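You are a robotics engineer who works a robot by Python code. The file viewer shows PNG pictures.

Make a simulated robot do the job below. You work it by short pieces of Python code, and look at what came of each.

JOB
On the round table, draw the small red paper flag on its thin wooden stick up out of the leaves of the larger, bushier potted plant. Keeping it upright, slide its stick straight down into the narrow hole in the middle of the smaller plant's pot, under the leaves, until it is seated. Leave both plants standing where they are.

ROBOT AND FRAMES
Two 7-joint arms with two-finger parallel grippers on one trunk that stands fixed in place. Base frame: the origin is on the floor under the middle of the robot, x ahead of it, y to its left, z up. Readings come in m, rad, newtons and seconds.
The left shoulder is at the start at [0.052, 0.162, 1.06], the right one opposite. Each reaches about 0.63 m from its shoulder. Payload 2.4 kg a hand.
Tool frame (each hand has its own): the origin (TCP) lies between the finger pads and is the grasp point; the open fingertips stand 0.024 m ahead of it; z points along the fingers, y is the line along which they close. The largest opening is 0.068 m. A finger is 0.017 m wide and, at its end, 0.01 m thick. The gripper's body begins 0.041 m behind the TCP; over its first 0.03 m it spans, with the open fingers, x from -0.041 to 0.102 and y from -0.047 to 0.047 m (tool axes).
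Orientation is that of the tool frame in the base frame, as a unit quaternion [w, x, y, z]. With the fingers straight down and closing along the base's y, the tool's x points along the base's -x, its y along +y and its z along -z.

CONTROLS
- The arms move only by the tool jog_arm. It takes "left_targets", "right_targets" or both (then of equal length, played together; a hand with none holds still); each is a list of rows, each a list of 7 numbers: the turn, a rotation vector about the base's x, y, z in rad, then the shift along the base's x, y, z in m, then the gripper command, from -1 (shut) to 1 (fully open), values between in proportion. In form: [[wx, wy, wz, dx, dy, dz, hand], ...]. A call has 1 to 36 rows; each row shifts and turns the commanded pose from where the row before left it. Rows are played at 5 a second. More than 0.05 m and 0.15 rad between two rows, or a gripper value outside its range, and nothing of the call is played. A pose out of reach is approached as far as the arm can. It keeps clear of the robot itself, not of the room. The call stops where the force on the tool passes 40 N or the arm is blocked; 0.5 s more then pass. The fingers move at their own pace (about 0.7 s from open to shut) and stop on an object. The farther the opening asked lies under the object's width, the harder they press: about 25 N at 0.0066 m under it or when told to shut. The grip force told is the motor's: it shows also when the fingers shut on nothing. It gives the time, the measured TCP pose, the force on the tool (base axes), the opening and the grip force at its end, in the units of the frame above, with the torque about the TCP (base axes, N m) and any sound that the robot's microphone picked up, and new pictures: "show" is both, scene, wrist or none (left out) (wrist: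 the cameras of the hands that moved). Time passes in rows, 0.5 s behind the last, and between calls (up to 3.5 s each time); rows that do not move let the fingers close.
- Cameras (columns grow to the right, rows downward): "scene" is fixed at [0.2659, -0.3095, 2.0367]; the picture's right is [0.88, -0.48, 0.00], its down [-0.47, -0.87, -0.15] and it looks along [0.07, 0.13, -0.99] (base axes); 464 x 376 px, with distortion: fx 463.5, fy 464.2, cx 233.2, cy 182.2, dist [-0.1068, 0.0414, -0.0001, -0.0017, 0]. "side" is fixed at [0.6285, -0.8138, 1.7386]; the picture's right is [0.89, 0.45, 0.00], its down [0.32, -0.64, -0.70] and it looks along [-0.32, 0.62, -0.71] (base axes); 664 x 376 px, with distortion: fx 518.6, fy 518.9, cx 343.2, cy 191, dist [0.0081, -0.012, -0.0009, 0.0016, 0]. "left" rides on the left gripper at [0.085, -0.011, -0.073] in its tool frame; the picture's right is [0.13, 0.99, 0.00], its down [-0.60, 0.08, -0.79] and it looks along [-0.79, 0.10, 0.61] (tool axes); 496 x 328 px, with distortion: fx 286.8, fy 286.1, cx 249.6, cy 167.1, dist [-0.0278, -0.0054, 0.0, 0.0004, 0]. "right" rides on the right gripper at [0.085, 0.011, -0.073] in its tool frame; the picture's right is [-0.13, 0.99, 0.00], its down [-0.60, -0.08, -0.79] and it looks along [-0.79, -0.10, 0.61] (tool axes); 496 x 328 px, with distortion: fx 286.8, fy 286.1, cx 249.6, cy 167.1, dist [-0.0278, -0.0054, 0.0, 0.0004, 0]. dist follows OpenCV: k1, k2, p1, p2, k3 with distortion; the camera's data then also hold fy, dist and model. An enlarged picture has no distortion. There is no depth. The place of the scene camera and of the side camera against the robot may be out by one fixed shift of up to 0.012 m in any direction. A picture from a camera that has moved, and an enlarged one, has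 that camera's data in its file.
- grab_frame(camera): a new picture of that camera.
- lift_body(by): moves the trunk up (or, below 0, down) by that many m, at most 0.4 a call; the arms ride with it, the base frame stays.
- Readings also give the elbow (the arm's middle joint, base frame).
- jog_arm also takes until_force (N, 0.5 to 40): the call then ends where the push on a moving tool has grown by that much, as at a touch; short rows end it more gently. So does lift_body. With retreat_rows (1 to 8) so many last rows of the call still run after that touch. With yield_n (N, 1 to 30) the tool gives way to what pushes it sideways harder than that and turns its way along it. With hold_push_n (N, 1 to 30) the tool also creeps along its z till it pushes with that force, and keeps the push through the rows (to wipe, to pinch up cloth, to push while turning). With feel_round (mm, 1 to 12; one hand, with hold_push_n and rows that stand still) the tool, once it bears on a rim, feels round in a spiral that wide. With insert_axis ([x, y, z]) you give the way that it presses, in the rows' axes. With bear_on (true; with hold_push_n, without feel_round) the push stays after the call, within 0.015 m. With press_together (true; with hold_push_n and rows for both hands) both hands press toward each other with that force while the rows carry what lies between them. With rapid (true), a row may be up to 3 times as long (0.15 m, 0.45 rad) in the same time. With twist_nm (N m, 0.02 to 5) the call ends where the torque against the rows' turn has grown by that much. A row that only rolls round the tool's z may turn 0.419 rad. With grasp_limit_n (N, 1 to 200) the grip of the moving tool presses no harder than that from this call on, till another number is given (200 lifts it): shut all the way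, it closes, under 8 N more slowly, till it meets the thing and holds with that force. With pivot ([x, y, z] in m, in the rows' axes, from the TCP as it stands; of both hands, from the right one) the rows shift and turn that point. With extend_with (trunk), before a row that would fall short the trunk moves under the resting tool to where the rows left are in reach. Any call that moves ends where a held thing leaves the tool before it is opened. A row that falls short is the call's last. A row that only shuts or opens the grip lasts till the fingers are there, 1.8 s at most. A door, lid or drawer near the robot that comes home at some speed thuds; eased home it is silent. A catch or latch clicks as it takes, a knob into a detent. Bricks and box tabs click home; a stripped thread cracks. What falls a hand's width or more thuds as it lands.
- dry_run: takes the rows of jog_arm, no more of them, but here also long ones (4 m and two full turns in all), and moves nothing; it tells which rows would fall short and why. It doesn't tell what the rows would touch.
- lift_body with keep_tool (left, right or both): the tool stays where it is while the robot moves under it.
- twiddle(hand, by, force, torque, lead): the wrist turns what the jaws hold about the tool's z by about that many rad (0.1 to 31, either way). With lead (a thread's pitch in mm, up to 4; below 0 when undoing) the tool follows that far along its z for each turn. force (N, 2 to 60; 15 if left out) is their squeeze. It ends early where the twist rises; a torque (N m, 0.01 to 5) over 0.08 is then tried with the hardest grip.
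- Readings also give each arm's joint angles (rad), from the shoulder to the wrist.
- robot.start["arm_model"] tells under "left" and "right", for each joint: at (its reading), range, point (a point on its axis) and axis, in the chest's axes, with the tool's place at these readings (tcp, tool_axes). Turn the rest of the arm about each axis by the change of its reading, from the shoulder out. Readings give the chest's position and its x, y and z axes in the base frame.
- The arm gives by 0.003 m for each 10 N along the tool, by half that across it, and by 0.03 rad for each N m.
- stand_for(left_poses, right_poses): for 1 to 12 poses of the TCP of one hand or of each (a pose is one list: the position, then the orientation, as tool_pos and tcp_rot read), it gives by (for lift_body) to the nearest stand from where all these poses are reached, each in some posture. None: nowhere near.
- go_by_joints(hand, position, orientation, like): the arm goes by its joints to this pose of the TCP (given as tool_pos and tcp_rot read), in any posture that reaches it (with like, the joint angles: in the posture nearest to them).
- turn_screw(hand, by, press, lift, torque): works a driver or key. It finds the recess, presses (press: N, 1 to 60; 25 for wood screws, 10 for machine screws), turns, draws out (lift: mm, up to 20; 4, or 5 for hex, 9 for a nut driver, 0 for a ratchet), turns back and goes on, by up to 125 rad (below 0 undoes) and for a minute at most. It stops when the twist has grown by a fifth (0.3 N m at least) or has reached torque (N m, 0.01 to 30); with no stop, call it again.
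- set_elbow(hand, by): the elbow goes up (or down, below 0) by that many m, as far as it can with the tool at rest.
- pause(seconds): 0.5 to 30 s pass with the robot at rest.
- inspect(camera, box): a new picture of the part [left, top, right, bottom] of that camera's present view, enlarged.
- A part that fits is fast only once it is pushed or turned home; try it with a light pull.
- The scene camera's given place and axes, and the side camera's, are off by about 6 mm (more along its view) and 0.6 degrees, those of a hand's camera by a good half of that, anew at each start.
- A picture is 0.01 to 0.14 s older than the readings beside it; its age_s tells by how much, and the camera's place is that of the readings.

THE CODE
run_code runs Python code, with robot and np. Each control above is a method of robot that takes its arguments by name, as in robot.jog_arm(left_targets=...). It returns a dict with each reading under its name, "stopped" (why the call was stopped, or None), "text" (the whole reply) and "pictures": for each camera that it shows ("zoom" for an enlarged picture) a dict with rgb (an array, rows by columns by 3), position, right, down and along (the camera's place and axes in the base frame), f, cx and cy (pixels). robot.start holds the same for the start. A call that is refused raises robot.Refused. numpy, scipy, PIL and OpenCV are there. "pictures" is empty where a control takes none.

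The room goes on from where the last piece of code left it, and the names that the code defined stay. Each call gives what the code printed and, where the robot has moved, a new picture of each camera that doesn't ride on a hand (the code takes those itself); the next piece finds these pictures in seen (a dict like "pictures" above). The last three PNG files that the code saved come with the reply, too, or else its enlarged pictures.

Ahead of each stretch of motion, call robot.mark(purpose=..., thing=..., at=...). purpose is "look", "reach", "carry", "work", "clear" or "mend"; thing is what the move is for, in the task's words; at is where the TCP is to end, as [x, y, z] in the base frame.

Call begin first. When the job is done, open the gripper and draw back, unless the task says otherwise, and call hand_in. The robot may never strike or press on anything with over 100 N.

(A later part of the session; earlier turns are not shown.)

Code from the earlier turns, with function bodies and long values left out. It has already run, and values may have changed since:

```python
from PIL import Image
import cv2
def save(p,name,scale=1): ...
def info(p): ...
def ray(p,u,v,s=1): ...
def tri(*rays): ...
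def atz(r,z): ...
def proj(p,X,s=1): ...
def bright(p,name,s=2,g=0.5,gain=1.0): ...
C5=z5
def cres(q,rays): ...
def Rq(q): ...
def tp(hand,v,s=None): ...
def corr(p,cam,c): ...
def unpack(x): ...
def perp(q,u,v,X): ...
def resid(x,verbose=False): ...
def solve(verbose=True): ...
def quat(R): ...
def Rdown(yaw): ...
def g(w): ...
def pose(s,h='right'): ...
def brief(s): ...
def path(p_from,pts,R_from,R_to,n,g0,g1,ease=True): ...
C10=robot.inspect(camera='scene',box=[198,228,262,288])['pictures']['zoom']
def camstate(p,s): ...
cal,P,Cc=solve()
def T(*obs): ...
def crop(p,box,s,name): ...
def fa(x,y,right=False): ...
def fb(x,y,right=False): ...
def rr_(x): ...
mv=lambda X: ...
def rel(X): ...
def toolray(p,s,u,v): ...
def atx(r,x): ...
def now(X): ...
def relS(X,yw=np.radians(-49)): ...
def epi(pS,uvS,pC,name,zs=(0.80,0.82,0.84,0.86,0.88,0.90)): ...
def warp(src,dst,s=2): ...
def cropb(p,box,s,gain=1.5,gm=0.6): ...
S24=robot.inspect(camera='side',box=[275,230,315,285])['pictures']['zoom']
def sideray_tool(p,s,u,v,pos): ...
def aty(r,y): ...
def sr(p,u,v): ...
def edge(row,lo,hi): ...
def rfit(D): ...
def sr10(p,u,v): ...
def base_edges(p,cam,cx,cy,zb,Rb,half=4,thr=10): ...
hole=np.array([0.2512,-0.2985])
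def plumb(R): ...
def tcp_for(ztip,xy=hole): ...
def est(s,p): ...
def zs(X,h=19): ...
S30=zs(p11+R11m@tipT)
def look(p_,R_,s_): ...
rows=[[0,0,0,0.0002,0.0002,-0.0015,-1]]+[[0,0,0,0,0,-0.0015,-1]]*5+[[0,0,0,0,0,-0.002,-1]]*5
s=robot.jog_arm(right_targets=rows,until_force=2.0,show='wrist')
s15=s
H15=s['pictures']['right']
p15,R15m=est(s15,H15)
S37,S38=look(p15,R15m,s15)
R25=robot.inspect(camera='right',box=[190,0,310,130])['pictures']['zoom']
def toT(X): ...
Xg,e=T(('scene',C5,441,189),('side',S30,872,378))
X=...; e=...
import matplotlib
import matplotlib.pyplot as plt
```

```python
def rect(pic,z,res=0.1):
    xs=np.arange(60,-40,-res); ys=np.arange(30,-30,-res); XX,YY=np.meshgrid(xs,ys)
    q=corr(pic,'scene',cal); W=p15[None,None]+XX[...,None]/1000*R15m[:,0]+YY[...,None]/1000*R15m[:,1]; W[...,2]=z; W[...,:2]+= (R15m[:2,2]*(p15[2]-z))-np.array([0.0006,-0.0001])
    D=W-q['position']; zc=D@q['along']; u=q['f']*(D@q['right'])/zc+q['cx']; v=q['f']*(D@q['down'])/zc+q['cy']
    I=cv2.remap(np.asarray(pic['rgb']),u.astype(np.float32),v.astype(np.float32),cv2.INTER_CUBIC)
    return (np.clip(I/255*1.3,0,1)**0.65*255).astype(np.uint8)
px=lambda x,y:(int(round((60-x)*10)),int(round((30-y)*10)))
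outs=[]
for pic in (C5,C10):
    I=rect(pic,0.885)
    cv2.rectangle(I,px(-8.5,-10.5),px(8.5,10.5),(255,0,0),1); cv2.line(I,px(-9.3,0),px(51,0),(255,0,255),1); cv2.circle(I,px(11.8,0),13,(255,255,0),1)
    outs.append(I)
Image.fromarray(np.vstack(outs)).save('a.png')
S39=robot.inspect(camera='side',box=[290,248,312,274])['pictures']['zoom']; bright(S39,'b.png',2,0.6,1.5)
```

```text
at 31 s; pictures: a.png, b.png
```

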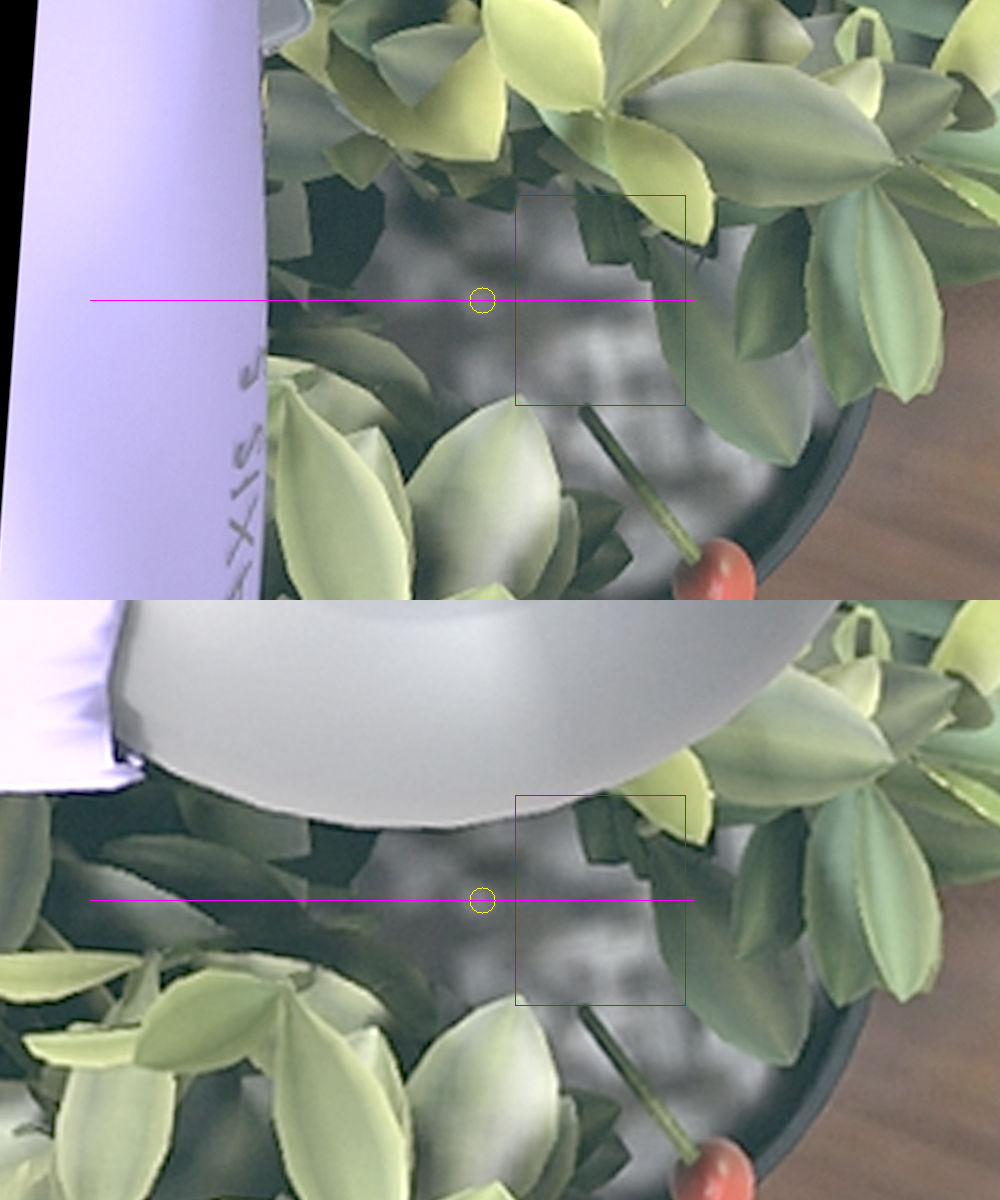

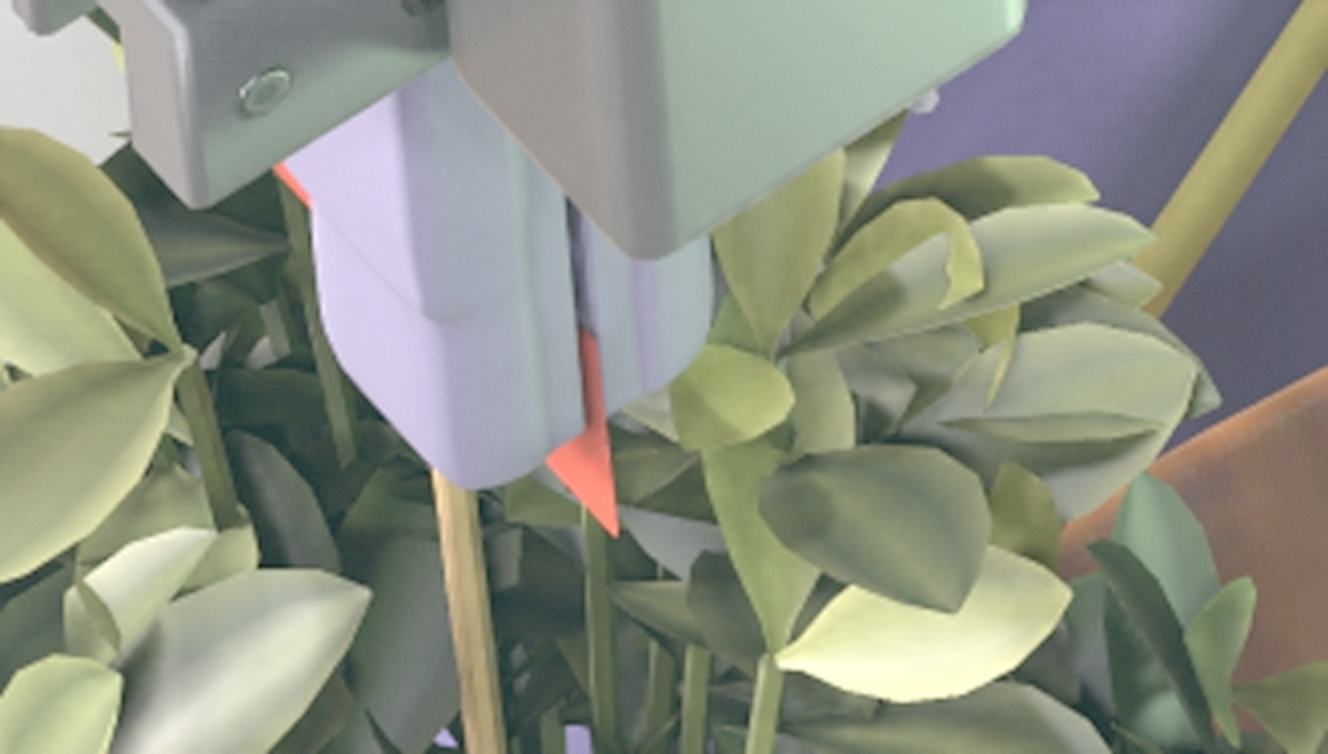

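```python
C33=robot.inspect(camera='scene',box=[200,222,250,268])['pictures']['zoom']
def tool2w(x,y,z): 
    W=p15+x/1000*R15m[:,0]+y/1000*R15m[:,1]; W[2]=z; W[:2]+=R15m[:2,2]*(p15[2]-z); return W
I=rect(C33,0.88); I2=rect(C10,0.88); I3=rect(C5,0.88)
I[170:,:]=I2[170:,:]; I[:,275:]=I3[:,275:]
for th,col in ((0,(255,0,255)),(15,(0,255,255)),(21,(255,0,0))):
    t=np.radians(th); Mr=np.array([[np.cos(t),-np.sin(t)],[np.sin(t),np.cos(t)]]); f_=lambda x,y:px(*(np.array([11.8,0])+Mr@np.array([x-11.8,y])))
    cv2.line(I,f_(-9.3,0),f_(51,0),col,1); cv2.polylines(I,[np.array([f_(-8.5,-10.5),f_(8.5,-10.5),f_(8.5,10.5),f_(-8.5,10.5)])],True,col,1)
for nm,uv,col in (('tip',(610,266),(255,255,0)),('stem',(592,460),(0,0,255)),('stemhi',(560,290),(0,255,0)),('grey',(660,365),(255,128,0))):
    for z in (0.84,0.86,0.88,0.90):
        X=atz(ray(corr(S24,'side',cal),*uv,2),z); t_=toT(X); print(nm,z,t_[:2],end='; '); cv2.circle(I,px(*t_[:2]),3,col,-1); cv2.putText(I,str(int(z*100)),px(*t_[:2]),0,0.45,col)
    print()
Image.fromarray(I).save('a.png'); bright(C33,'b.png',2,0.65,1.3)
R26=robot.inspect(camera='right',box=[215,0,335,80])['pictures']['zoom']; bright(R26,'c.png',2,0.6,1.5)
```

```text
tip 0.84 [68.6 31. ]; tip 0.86 [55.6 23.3]; tip 0.88 [42.5 15.7]; tip 0.9 [29.5  8. ]; 
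stem 0.84 [39.9  7.3]; stem 0.86 [27.5  0.1]; stem 0.88 [15.1 -7. ]; stem 0.9 [  2.7 -14.1]; 
stemhi 0.84 [69.7 22.2]; stemhi 0.86 [56.7 14.8]; stemhi 0.88 [43.6  7.3]; stemhi 0.9 [30.5 -0.2]; 
grey 0.84 [48.  25.8]; grey 0.86 [35.4 18.3]; grey 0.88 [22.8 10.7]; grey 0.9 [10.2  3.2];
at 31 s; pictures: a.png, b.png, c.png
```

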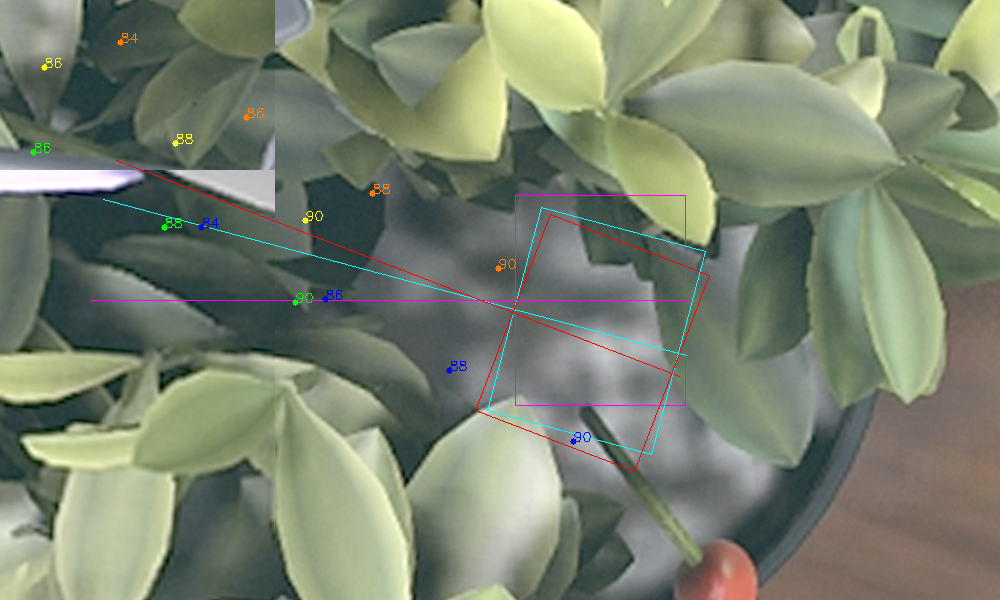

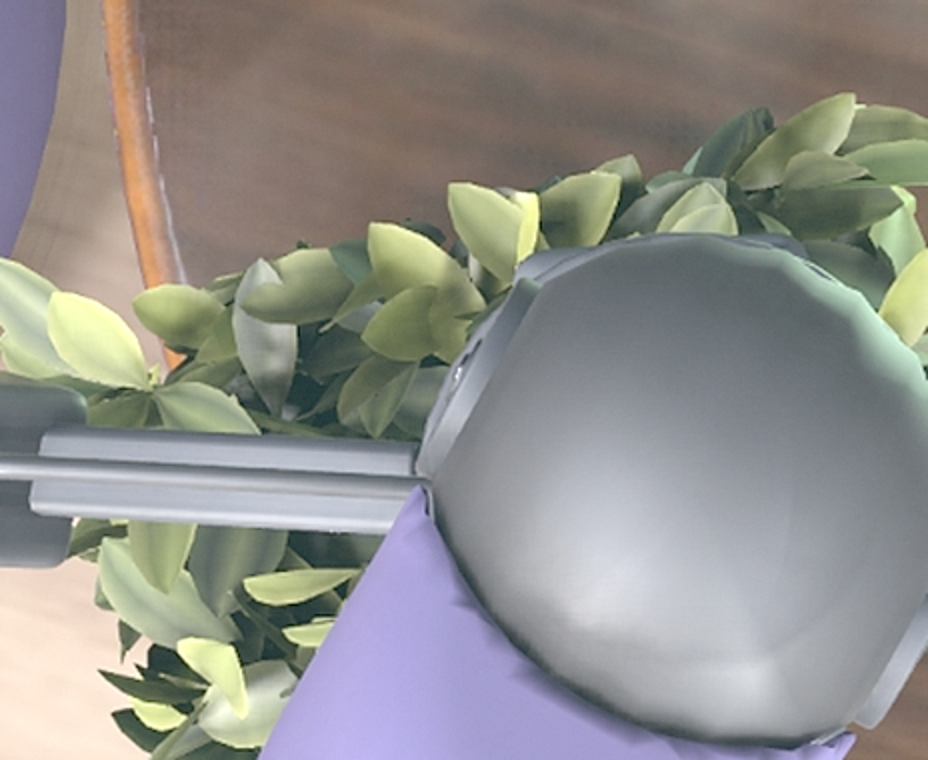

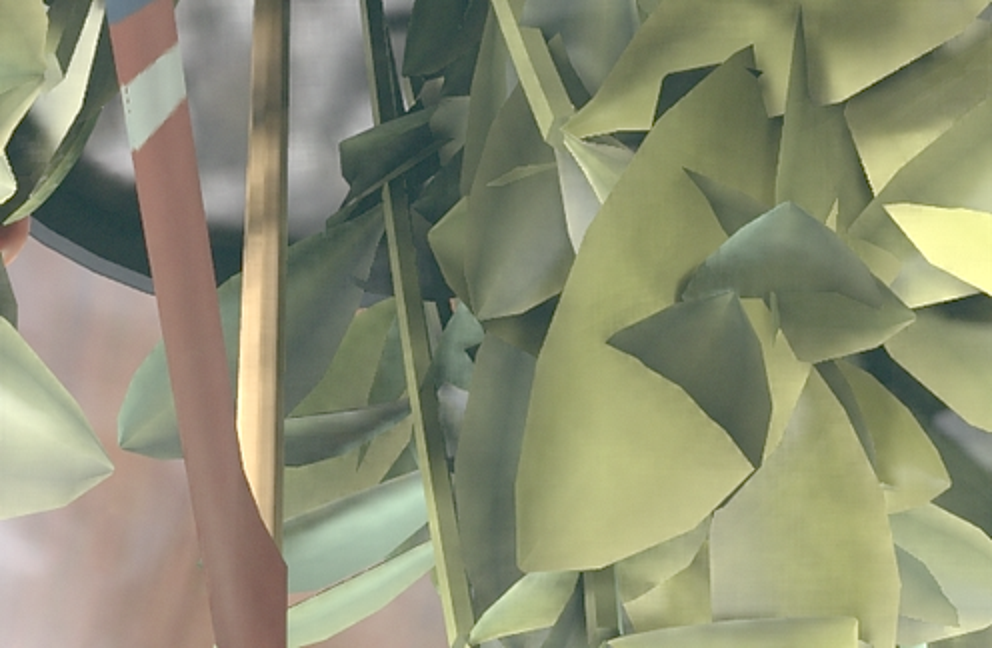

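```python
th=np.radians(-19)
piv_=(R15m@np.array([0.009,0,0.155])).tolist()
robot.mark(purpose='work',thing='small red paper flag',at=[0.2605,-0.3075,0.90])
rows=[[0,0,th*k,0,0,0,-1] for k in (0.2,0.3,0.3,0.2)]+[[0,0,0,0,0,-z,-1] for z in (0.001,0.002,0.0025,0.0025,0.0025,0.0025,0.0025,0.0025,0.0025,0.002,0.002)]
s=robot.jog_arm(right_targets=rows,pivot=piv_,until_force=2.0,show='wrist'); brief(s); s16=s
H16=s['pictures']['right']; p16,R16m=est(s16,H16)
S40,S41=look(p16,R16m,s16)
R27=robot.inspect(camera='right',box=[190,0,310,130])['pictures']['zoom']; bright(R27,'a.png',2,0.7,1.3)
```

```text
{'stopped': None, 'time_s': 34.7, 'right_tool_pos': [0.2612, -0.3065, 0.9026], 'right_tcp_rot': [-0.011, 0.366, 0.931, 0.004], 'right_force': [0.0, 0.3, 0.4], 'right_moment': [0.02, 0.01, -0.02], 'right_grip_width': 0.0, 'right_grip_force': 22.9, 'right_joint angles': [1.653, 1.562, -1.881, 2.108, 1.426, -1.307, 1.312], 'right_elbow': [0.0685, -0.4009, 1.1315], "right joints allow a turn about the tool's z of": [1.571, -4.189], 'chest position': [0.0248, -0.0008, 1.1422]}
tcp [0.2612, -0.3065, 0.9026] [ 0.2606 -0.3064  0.903 ] tip [ 0.2515 -0.298   0.7352] dir [ 0.0001 -0.0001 -1.    ]
0.776 [686.0334 409.2328]
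0.7352 [710.3527 612.7692]
0.8 [671.1314 284.5135]
0.82 [658.3503 177.5437]
0.84 [645.225  67.694]
pred BR [732.1384 589.7937] pred tip [714.9371 610.3166]
at 35 s; pictures: scene, side, b.png, c.png, a.png
```

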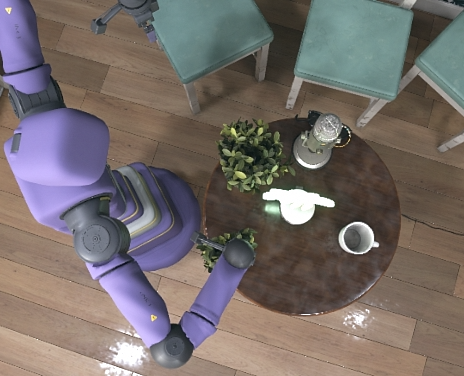

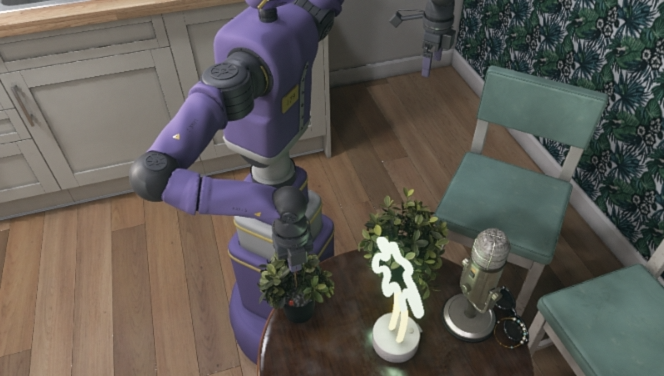

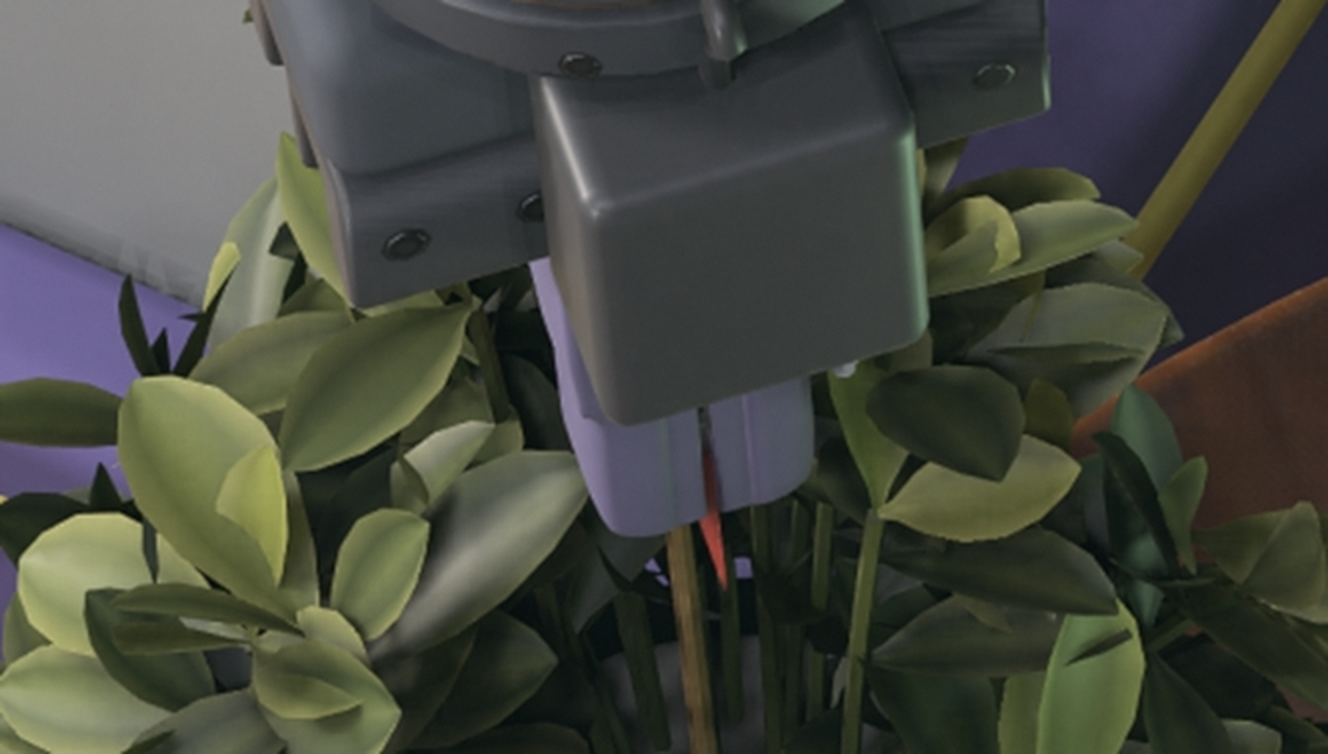

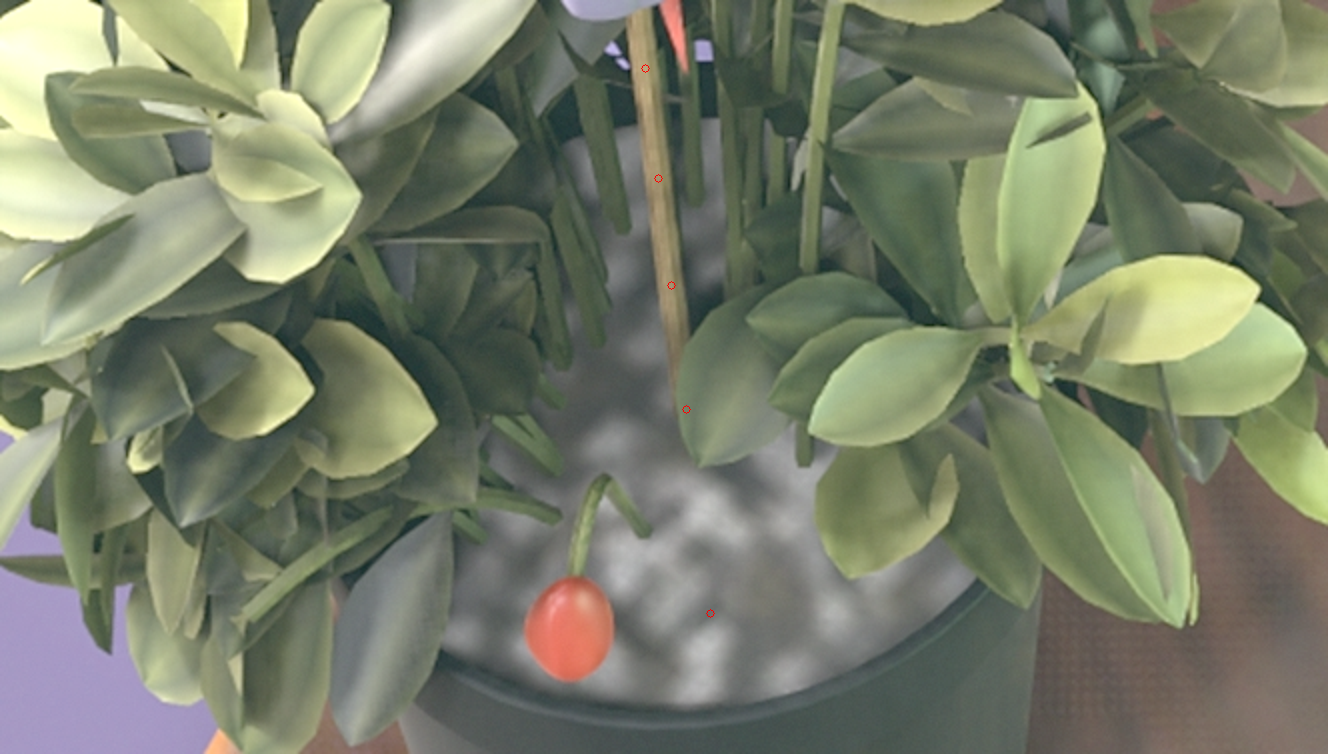

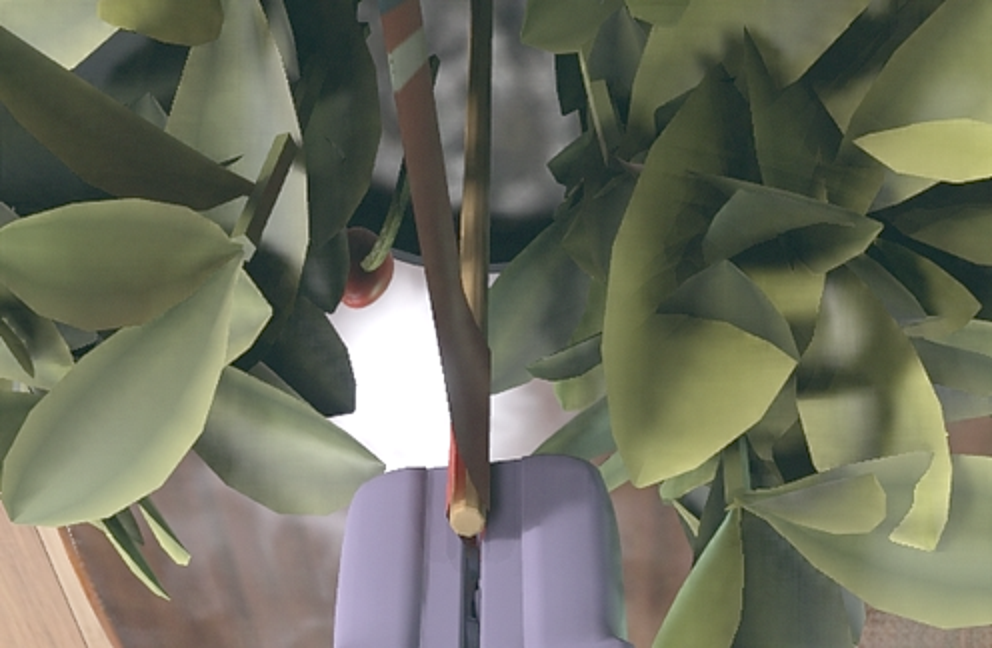

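```python
robot.mark(purpose='work',thing='small red paper flag',at=[0.2608,-0.3065,0.893])
rows=[[0,0,0,0,0,-0.001,-1]]*11
s=robot.jog_arm(right_targets=rows,until_force=1.8,show='wrist'); brief(s); s17=s; print(s['text'][:400])
H17=s['pictures']['right']; p17,R17m=est(s17,H17)
S42,S43=look(p17,R17m,s17)
R28=robot.inspect(camera='right',box=[190,0,310,130])['pictures']['zoom']; bright(R28,'a.png',2,0.7,1.3)
```

```text
{'stopped': "stopped in row 6 (right hand): the force on the tool changed by as much as was asked; the commanded pose now lies on the row's line, as far along as the tool got", 'time_s': 36.3, 'right_tool_pos': [0.2612, -0.3078, 0.9], 'right_tcp_rot': [-0.011, 0.366, 0.931, 0.004], 'right_force': [0.3, 0.1, 0.7], 'right_moment': [0.06, 0.05, 0.01], 'right_grip_width': 0.0, 'right_grip_force': 23.5, 'right_joint angles': [1.642, 1.555, -1.885, 2.1, 1.422, -1.295, 1.311], 'right_elbow': [0.07, -0.4016, 1.1309], "right joints allow a turn about the tool's z of": [1.571, -4.189], 'chest position': [0.0248, -0.0009, 1.1422]}
time_s: 36.3
left_tool_pos: [0.3191, 0.2543, 1.0597]
left_tcp_rot: [-0.001, 0.0, 1.0, -0.002]
left_force: [-0.1, -0.2, 0.7]
left_moment: [0.03, 0.02, 0.01]
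left_grip_width: 0.0682
left_grip_force: 0.0
left_joint angles: [-0.309, 2.192, 0.41, 1.944, 2.093, -1.323, 0.557]
left_elbow: [0.1171, 0.3524, 1.2688]
right_tool_pos: [0.2612, -0.3078, 0.9]
right_tcp_rot: [-0.011, 0.366, 0.931, 0.004]
right_fo
tcp [0.2612, -0.3078, 0.9] [ 0.2607 -0.3076  0.8995] tip [ 0.2515 -0.2992  0.7321] dir [ 0.0001 -0.0001 -1.    ]
0.776 [686.0334 409.2328]
0.7321 [712.1193 627.5542]
0.8 [671.1314 284.5135]
0.82 [658.3503 177.5437]
0.84 [645.225  67.694]
pred BR [728.2573 597.0412] pred tip [711.396  633.9655]
at 36 s; pictures: scene, side, b.png, c.png, a.png
```

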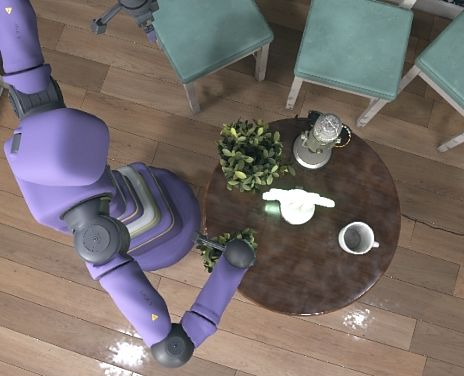

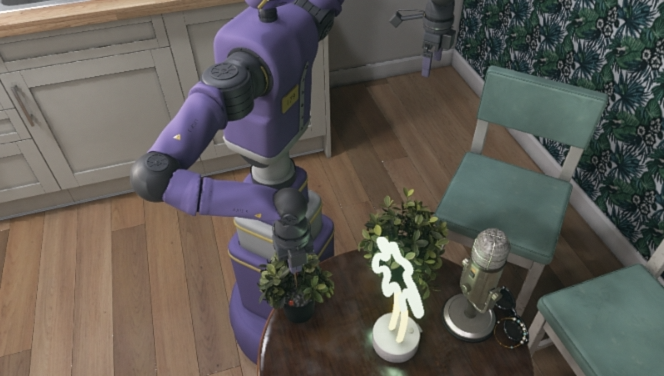

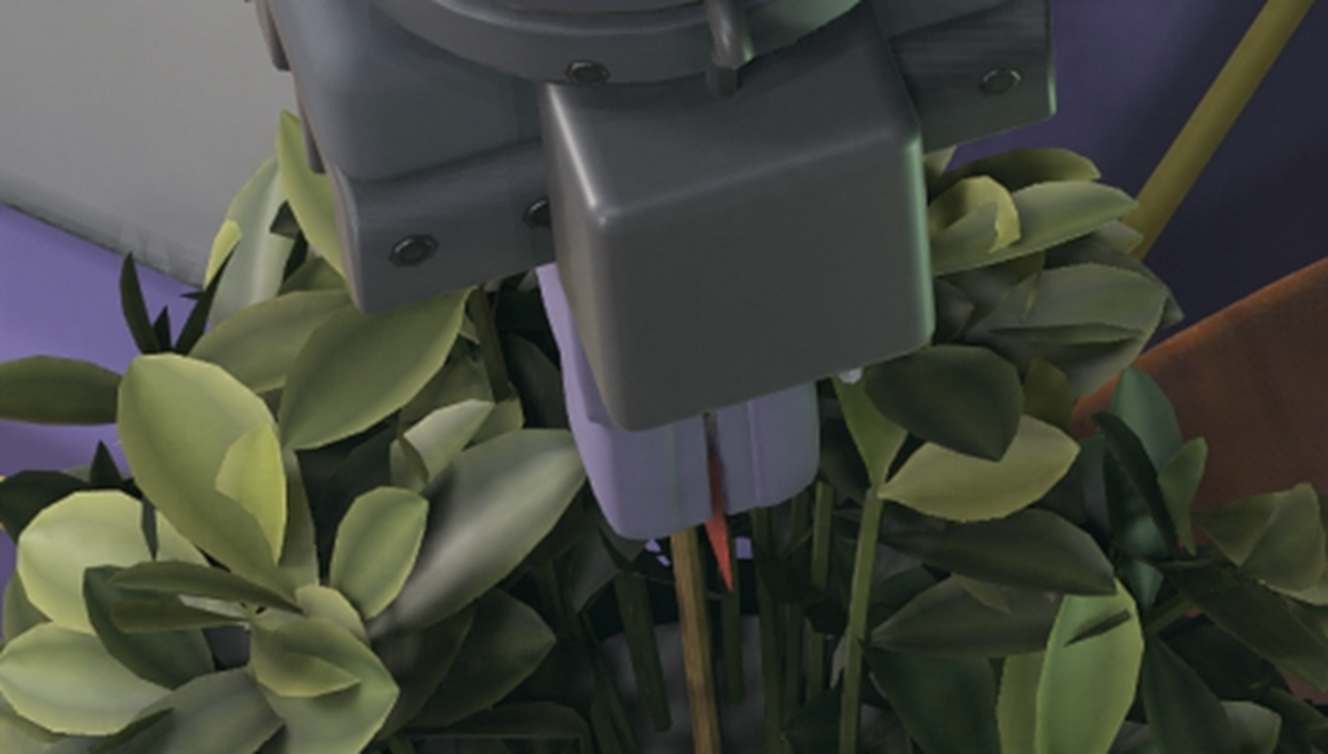

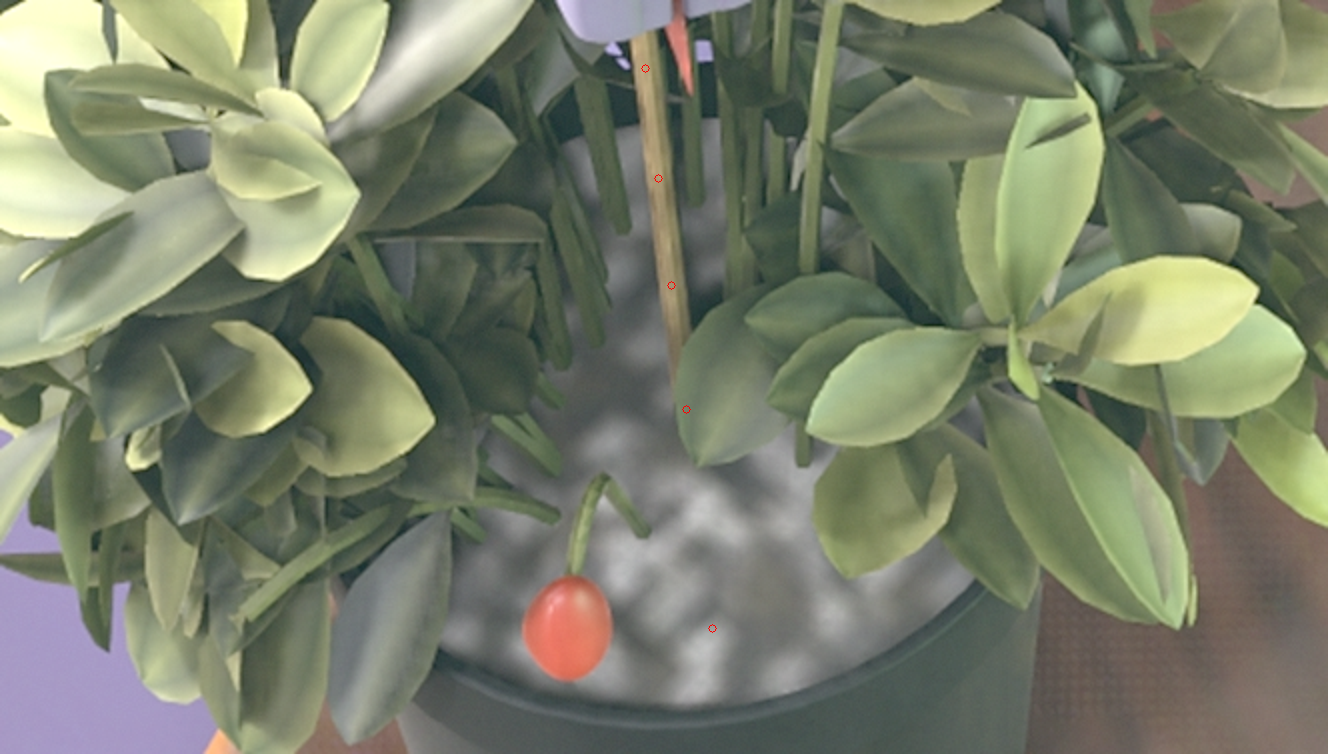

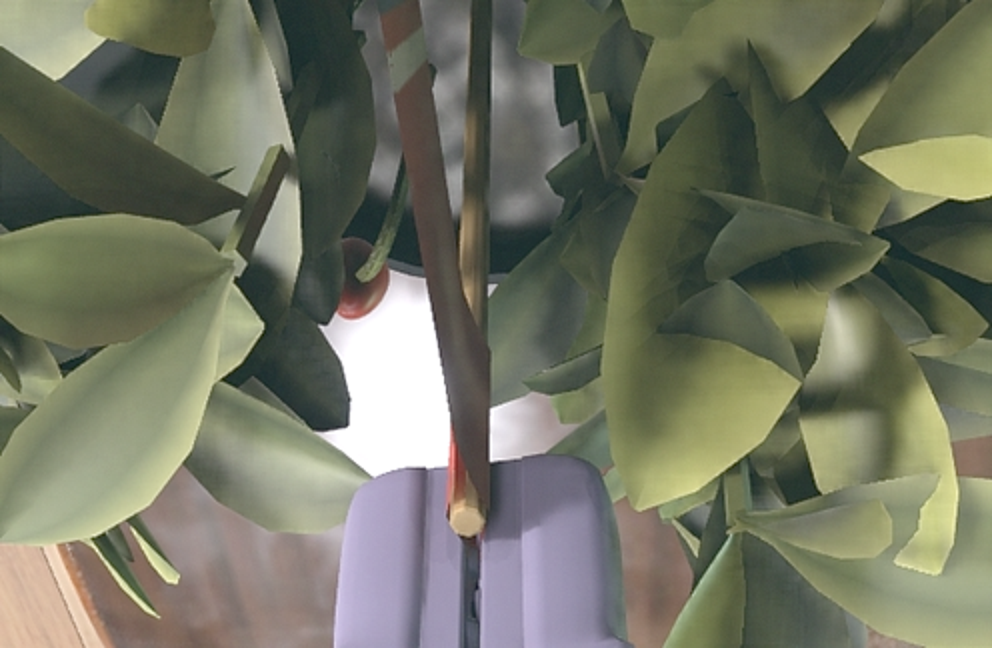

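```python
robot.mark(purpose='clear',thing='small red paper flag',at=[0.2608,-0.3075,1.0])
s=robot.jog_arm(right_targets=[[0,0,0,0,0,0,g(0.004)]]*2,show='wrist'); brief(s); s18=s; print([l_ for l_ in s['text'].split('\n') if 'sound' in l_ or 'heard' in l_])
H18=s['pictures']['right']; p18,R18m=est(s18,H18)
S44=zs(p17+R17m@[0.01,0,0.025]); save(S44,'b.png',2)
S45=zs([*hole,0.78]); bright(S45,'c.png',2,0.65,1.5)
R29=robot.inspect(camera='right',box=[190,0,310,130])['pictures']['zoom']; bright(R29,'a.png',2,0.7,1.3)
```

```text
{'stopped': None, 'time_s': 37.1, 'right_tool_pos': [0.2614, -0.3078, 0.9], 'right_tcp_rot': [-0.011, 0.366, 0.931, 0.004], 'right_force': [-0.8, -0.1, 2.8], 'right_mean force': [-0.5, -0.56, 1.62], 'right_moment': [0.05, -0.03, -0.01], 'right_grip_width': 0.0036, 'right_grip_force': 0.0, 'right_joint angles': [1.642, 1.553, -1.885, 2.098, 1.424, -1.295, 1.309], 'right_elbow': [0.0691, -0.4023, 1.1298], "right joints allow a turn about the tool's z of": [1.571, -4.189], 'chest position': [0.0245, -0.0008, 1.1422]}
[]
tcp [0.2614, -0.3078, 0.9] [ 0.2609 -0.3077  0.8997] tip [ 0.2517 -0.2993  0.7322] dir [ 0.0001 -0.0001 -1.    ]
at 37 s; pictures: scene, side, b.png, c.png, a.png
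```

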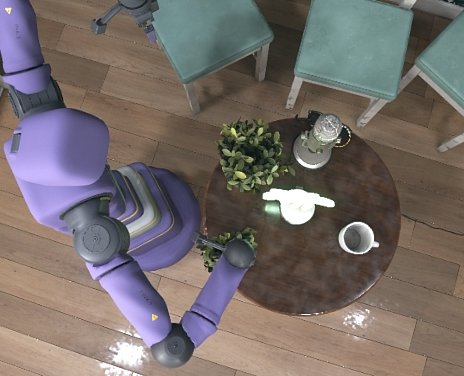

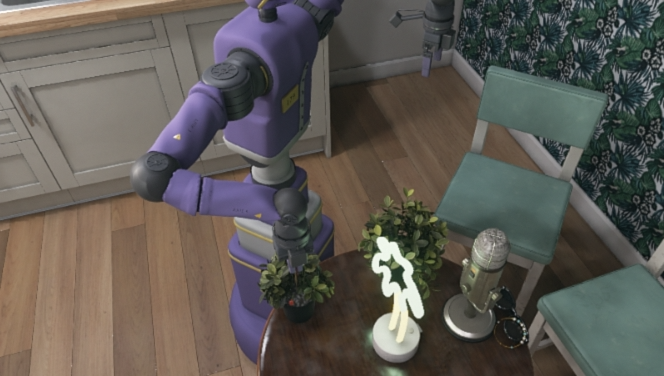

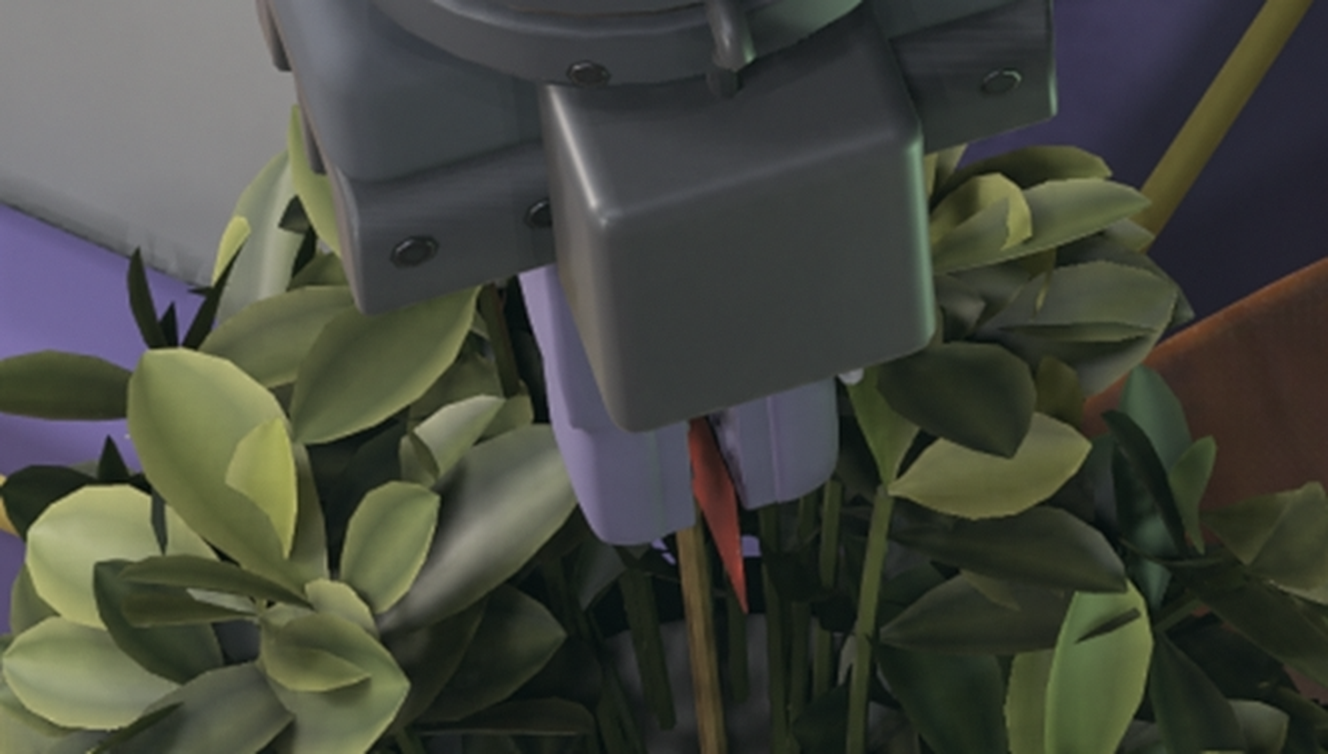

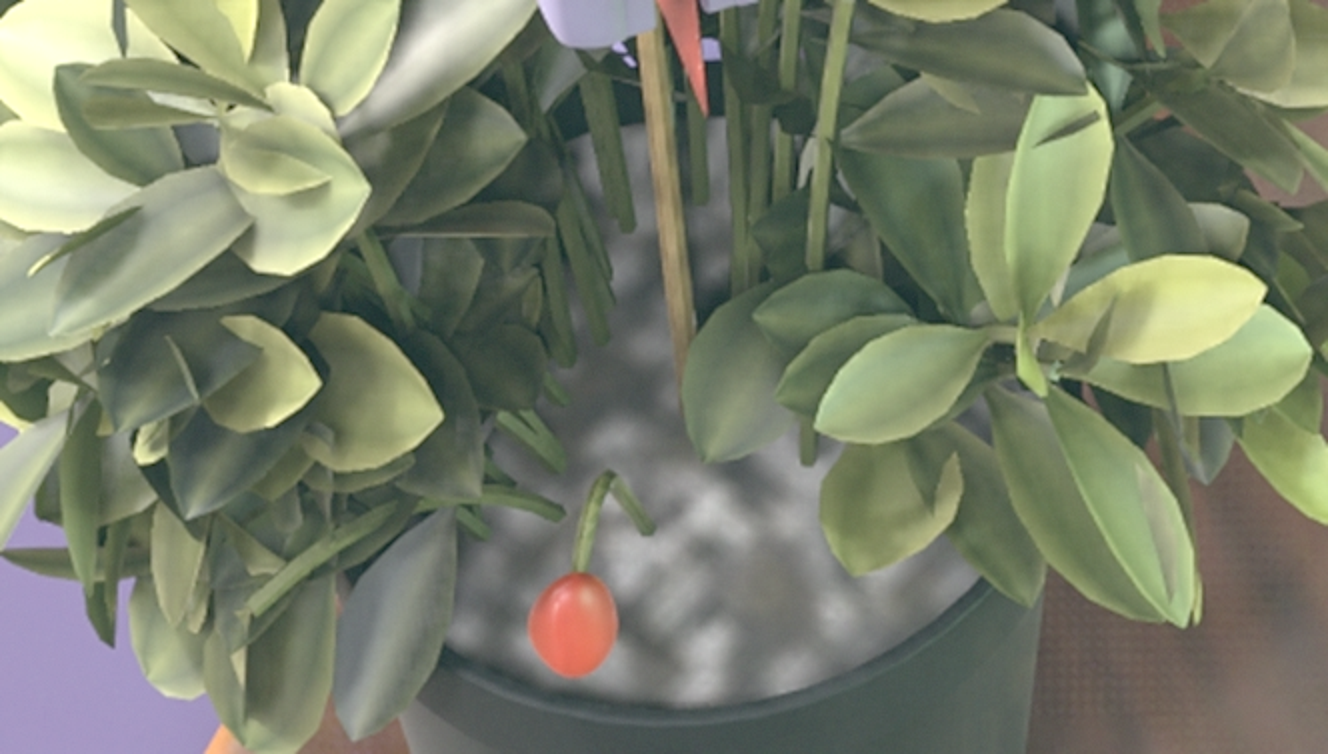

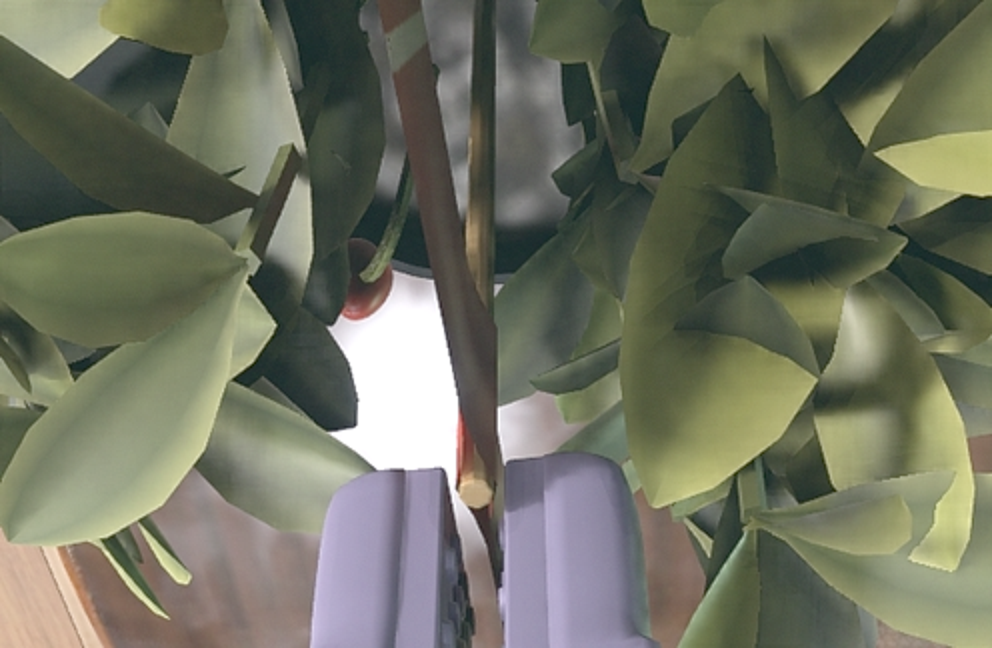

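```python
robot.mark(purpose='clear',thing='small red paper flag',at=[0.261,-0.3075,0.99])
rows=[[0,0,0,0,0,z,g(0.004)] for z in (0.002,0.004,0.006,0.009,0.013,0.016)]+[[0,0,0,0,0,0.018,g(0.03)],[0,0,0,0,0,0.014,1],[0,0,0,0,0,0.008,1]]
s=robot.jog_arm(right_targets=rows,show='wrist'); brief(s); s19=s
print([l_ for l_ in s['text'].split('\n') if 'sound' in l_ or 'heard' in l_])
H19=s['pictures']['right']
S46=zs([*hole,0.865]); bright(S46,'b.png',2,0.75,1.3)
S47=robot.inspect(camera='side',box=[255,228,340,325])['pictures']['zoom']; bright(S47,'c.png',2,0.65,1.3)
save(H19,'a.png',2)
for z in (0.881,0.884): print(z,proj(corr(S46,'side',cal),[*hole,z],2))
```

```text
{'stopped': None, 'time_s': 39.2, 'right_tool_pos': [0.2598, -0.3078, 0.9906], 'right_tcp_rot': [-0.01, 0.366, 0.931, 0.005], 'right_force': [-0.3, -0.5, -0.1], 'right_moment': [-0.01, -0.04, 0.03], 'right_grip_width': 0.0681, 'right_grip_force': 0.1, 'right_joint angles': [1.805, 1.611, -1.642, 2.155, 1.63, -1.642, 1.297], 'right_elbow': [0.0562, -0.4027, 1.1404], "right joints allow a turn about the tool's z of": [1.571, -4.189], 'chest position': [0.0248, -0.0008, 1.1422]}
[]
0.881 [656.5821 289.794 ]
0.884 [654.4676 272.0968]
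at 39 s; pictures: scene, side, b.png, c.png, a.png
```

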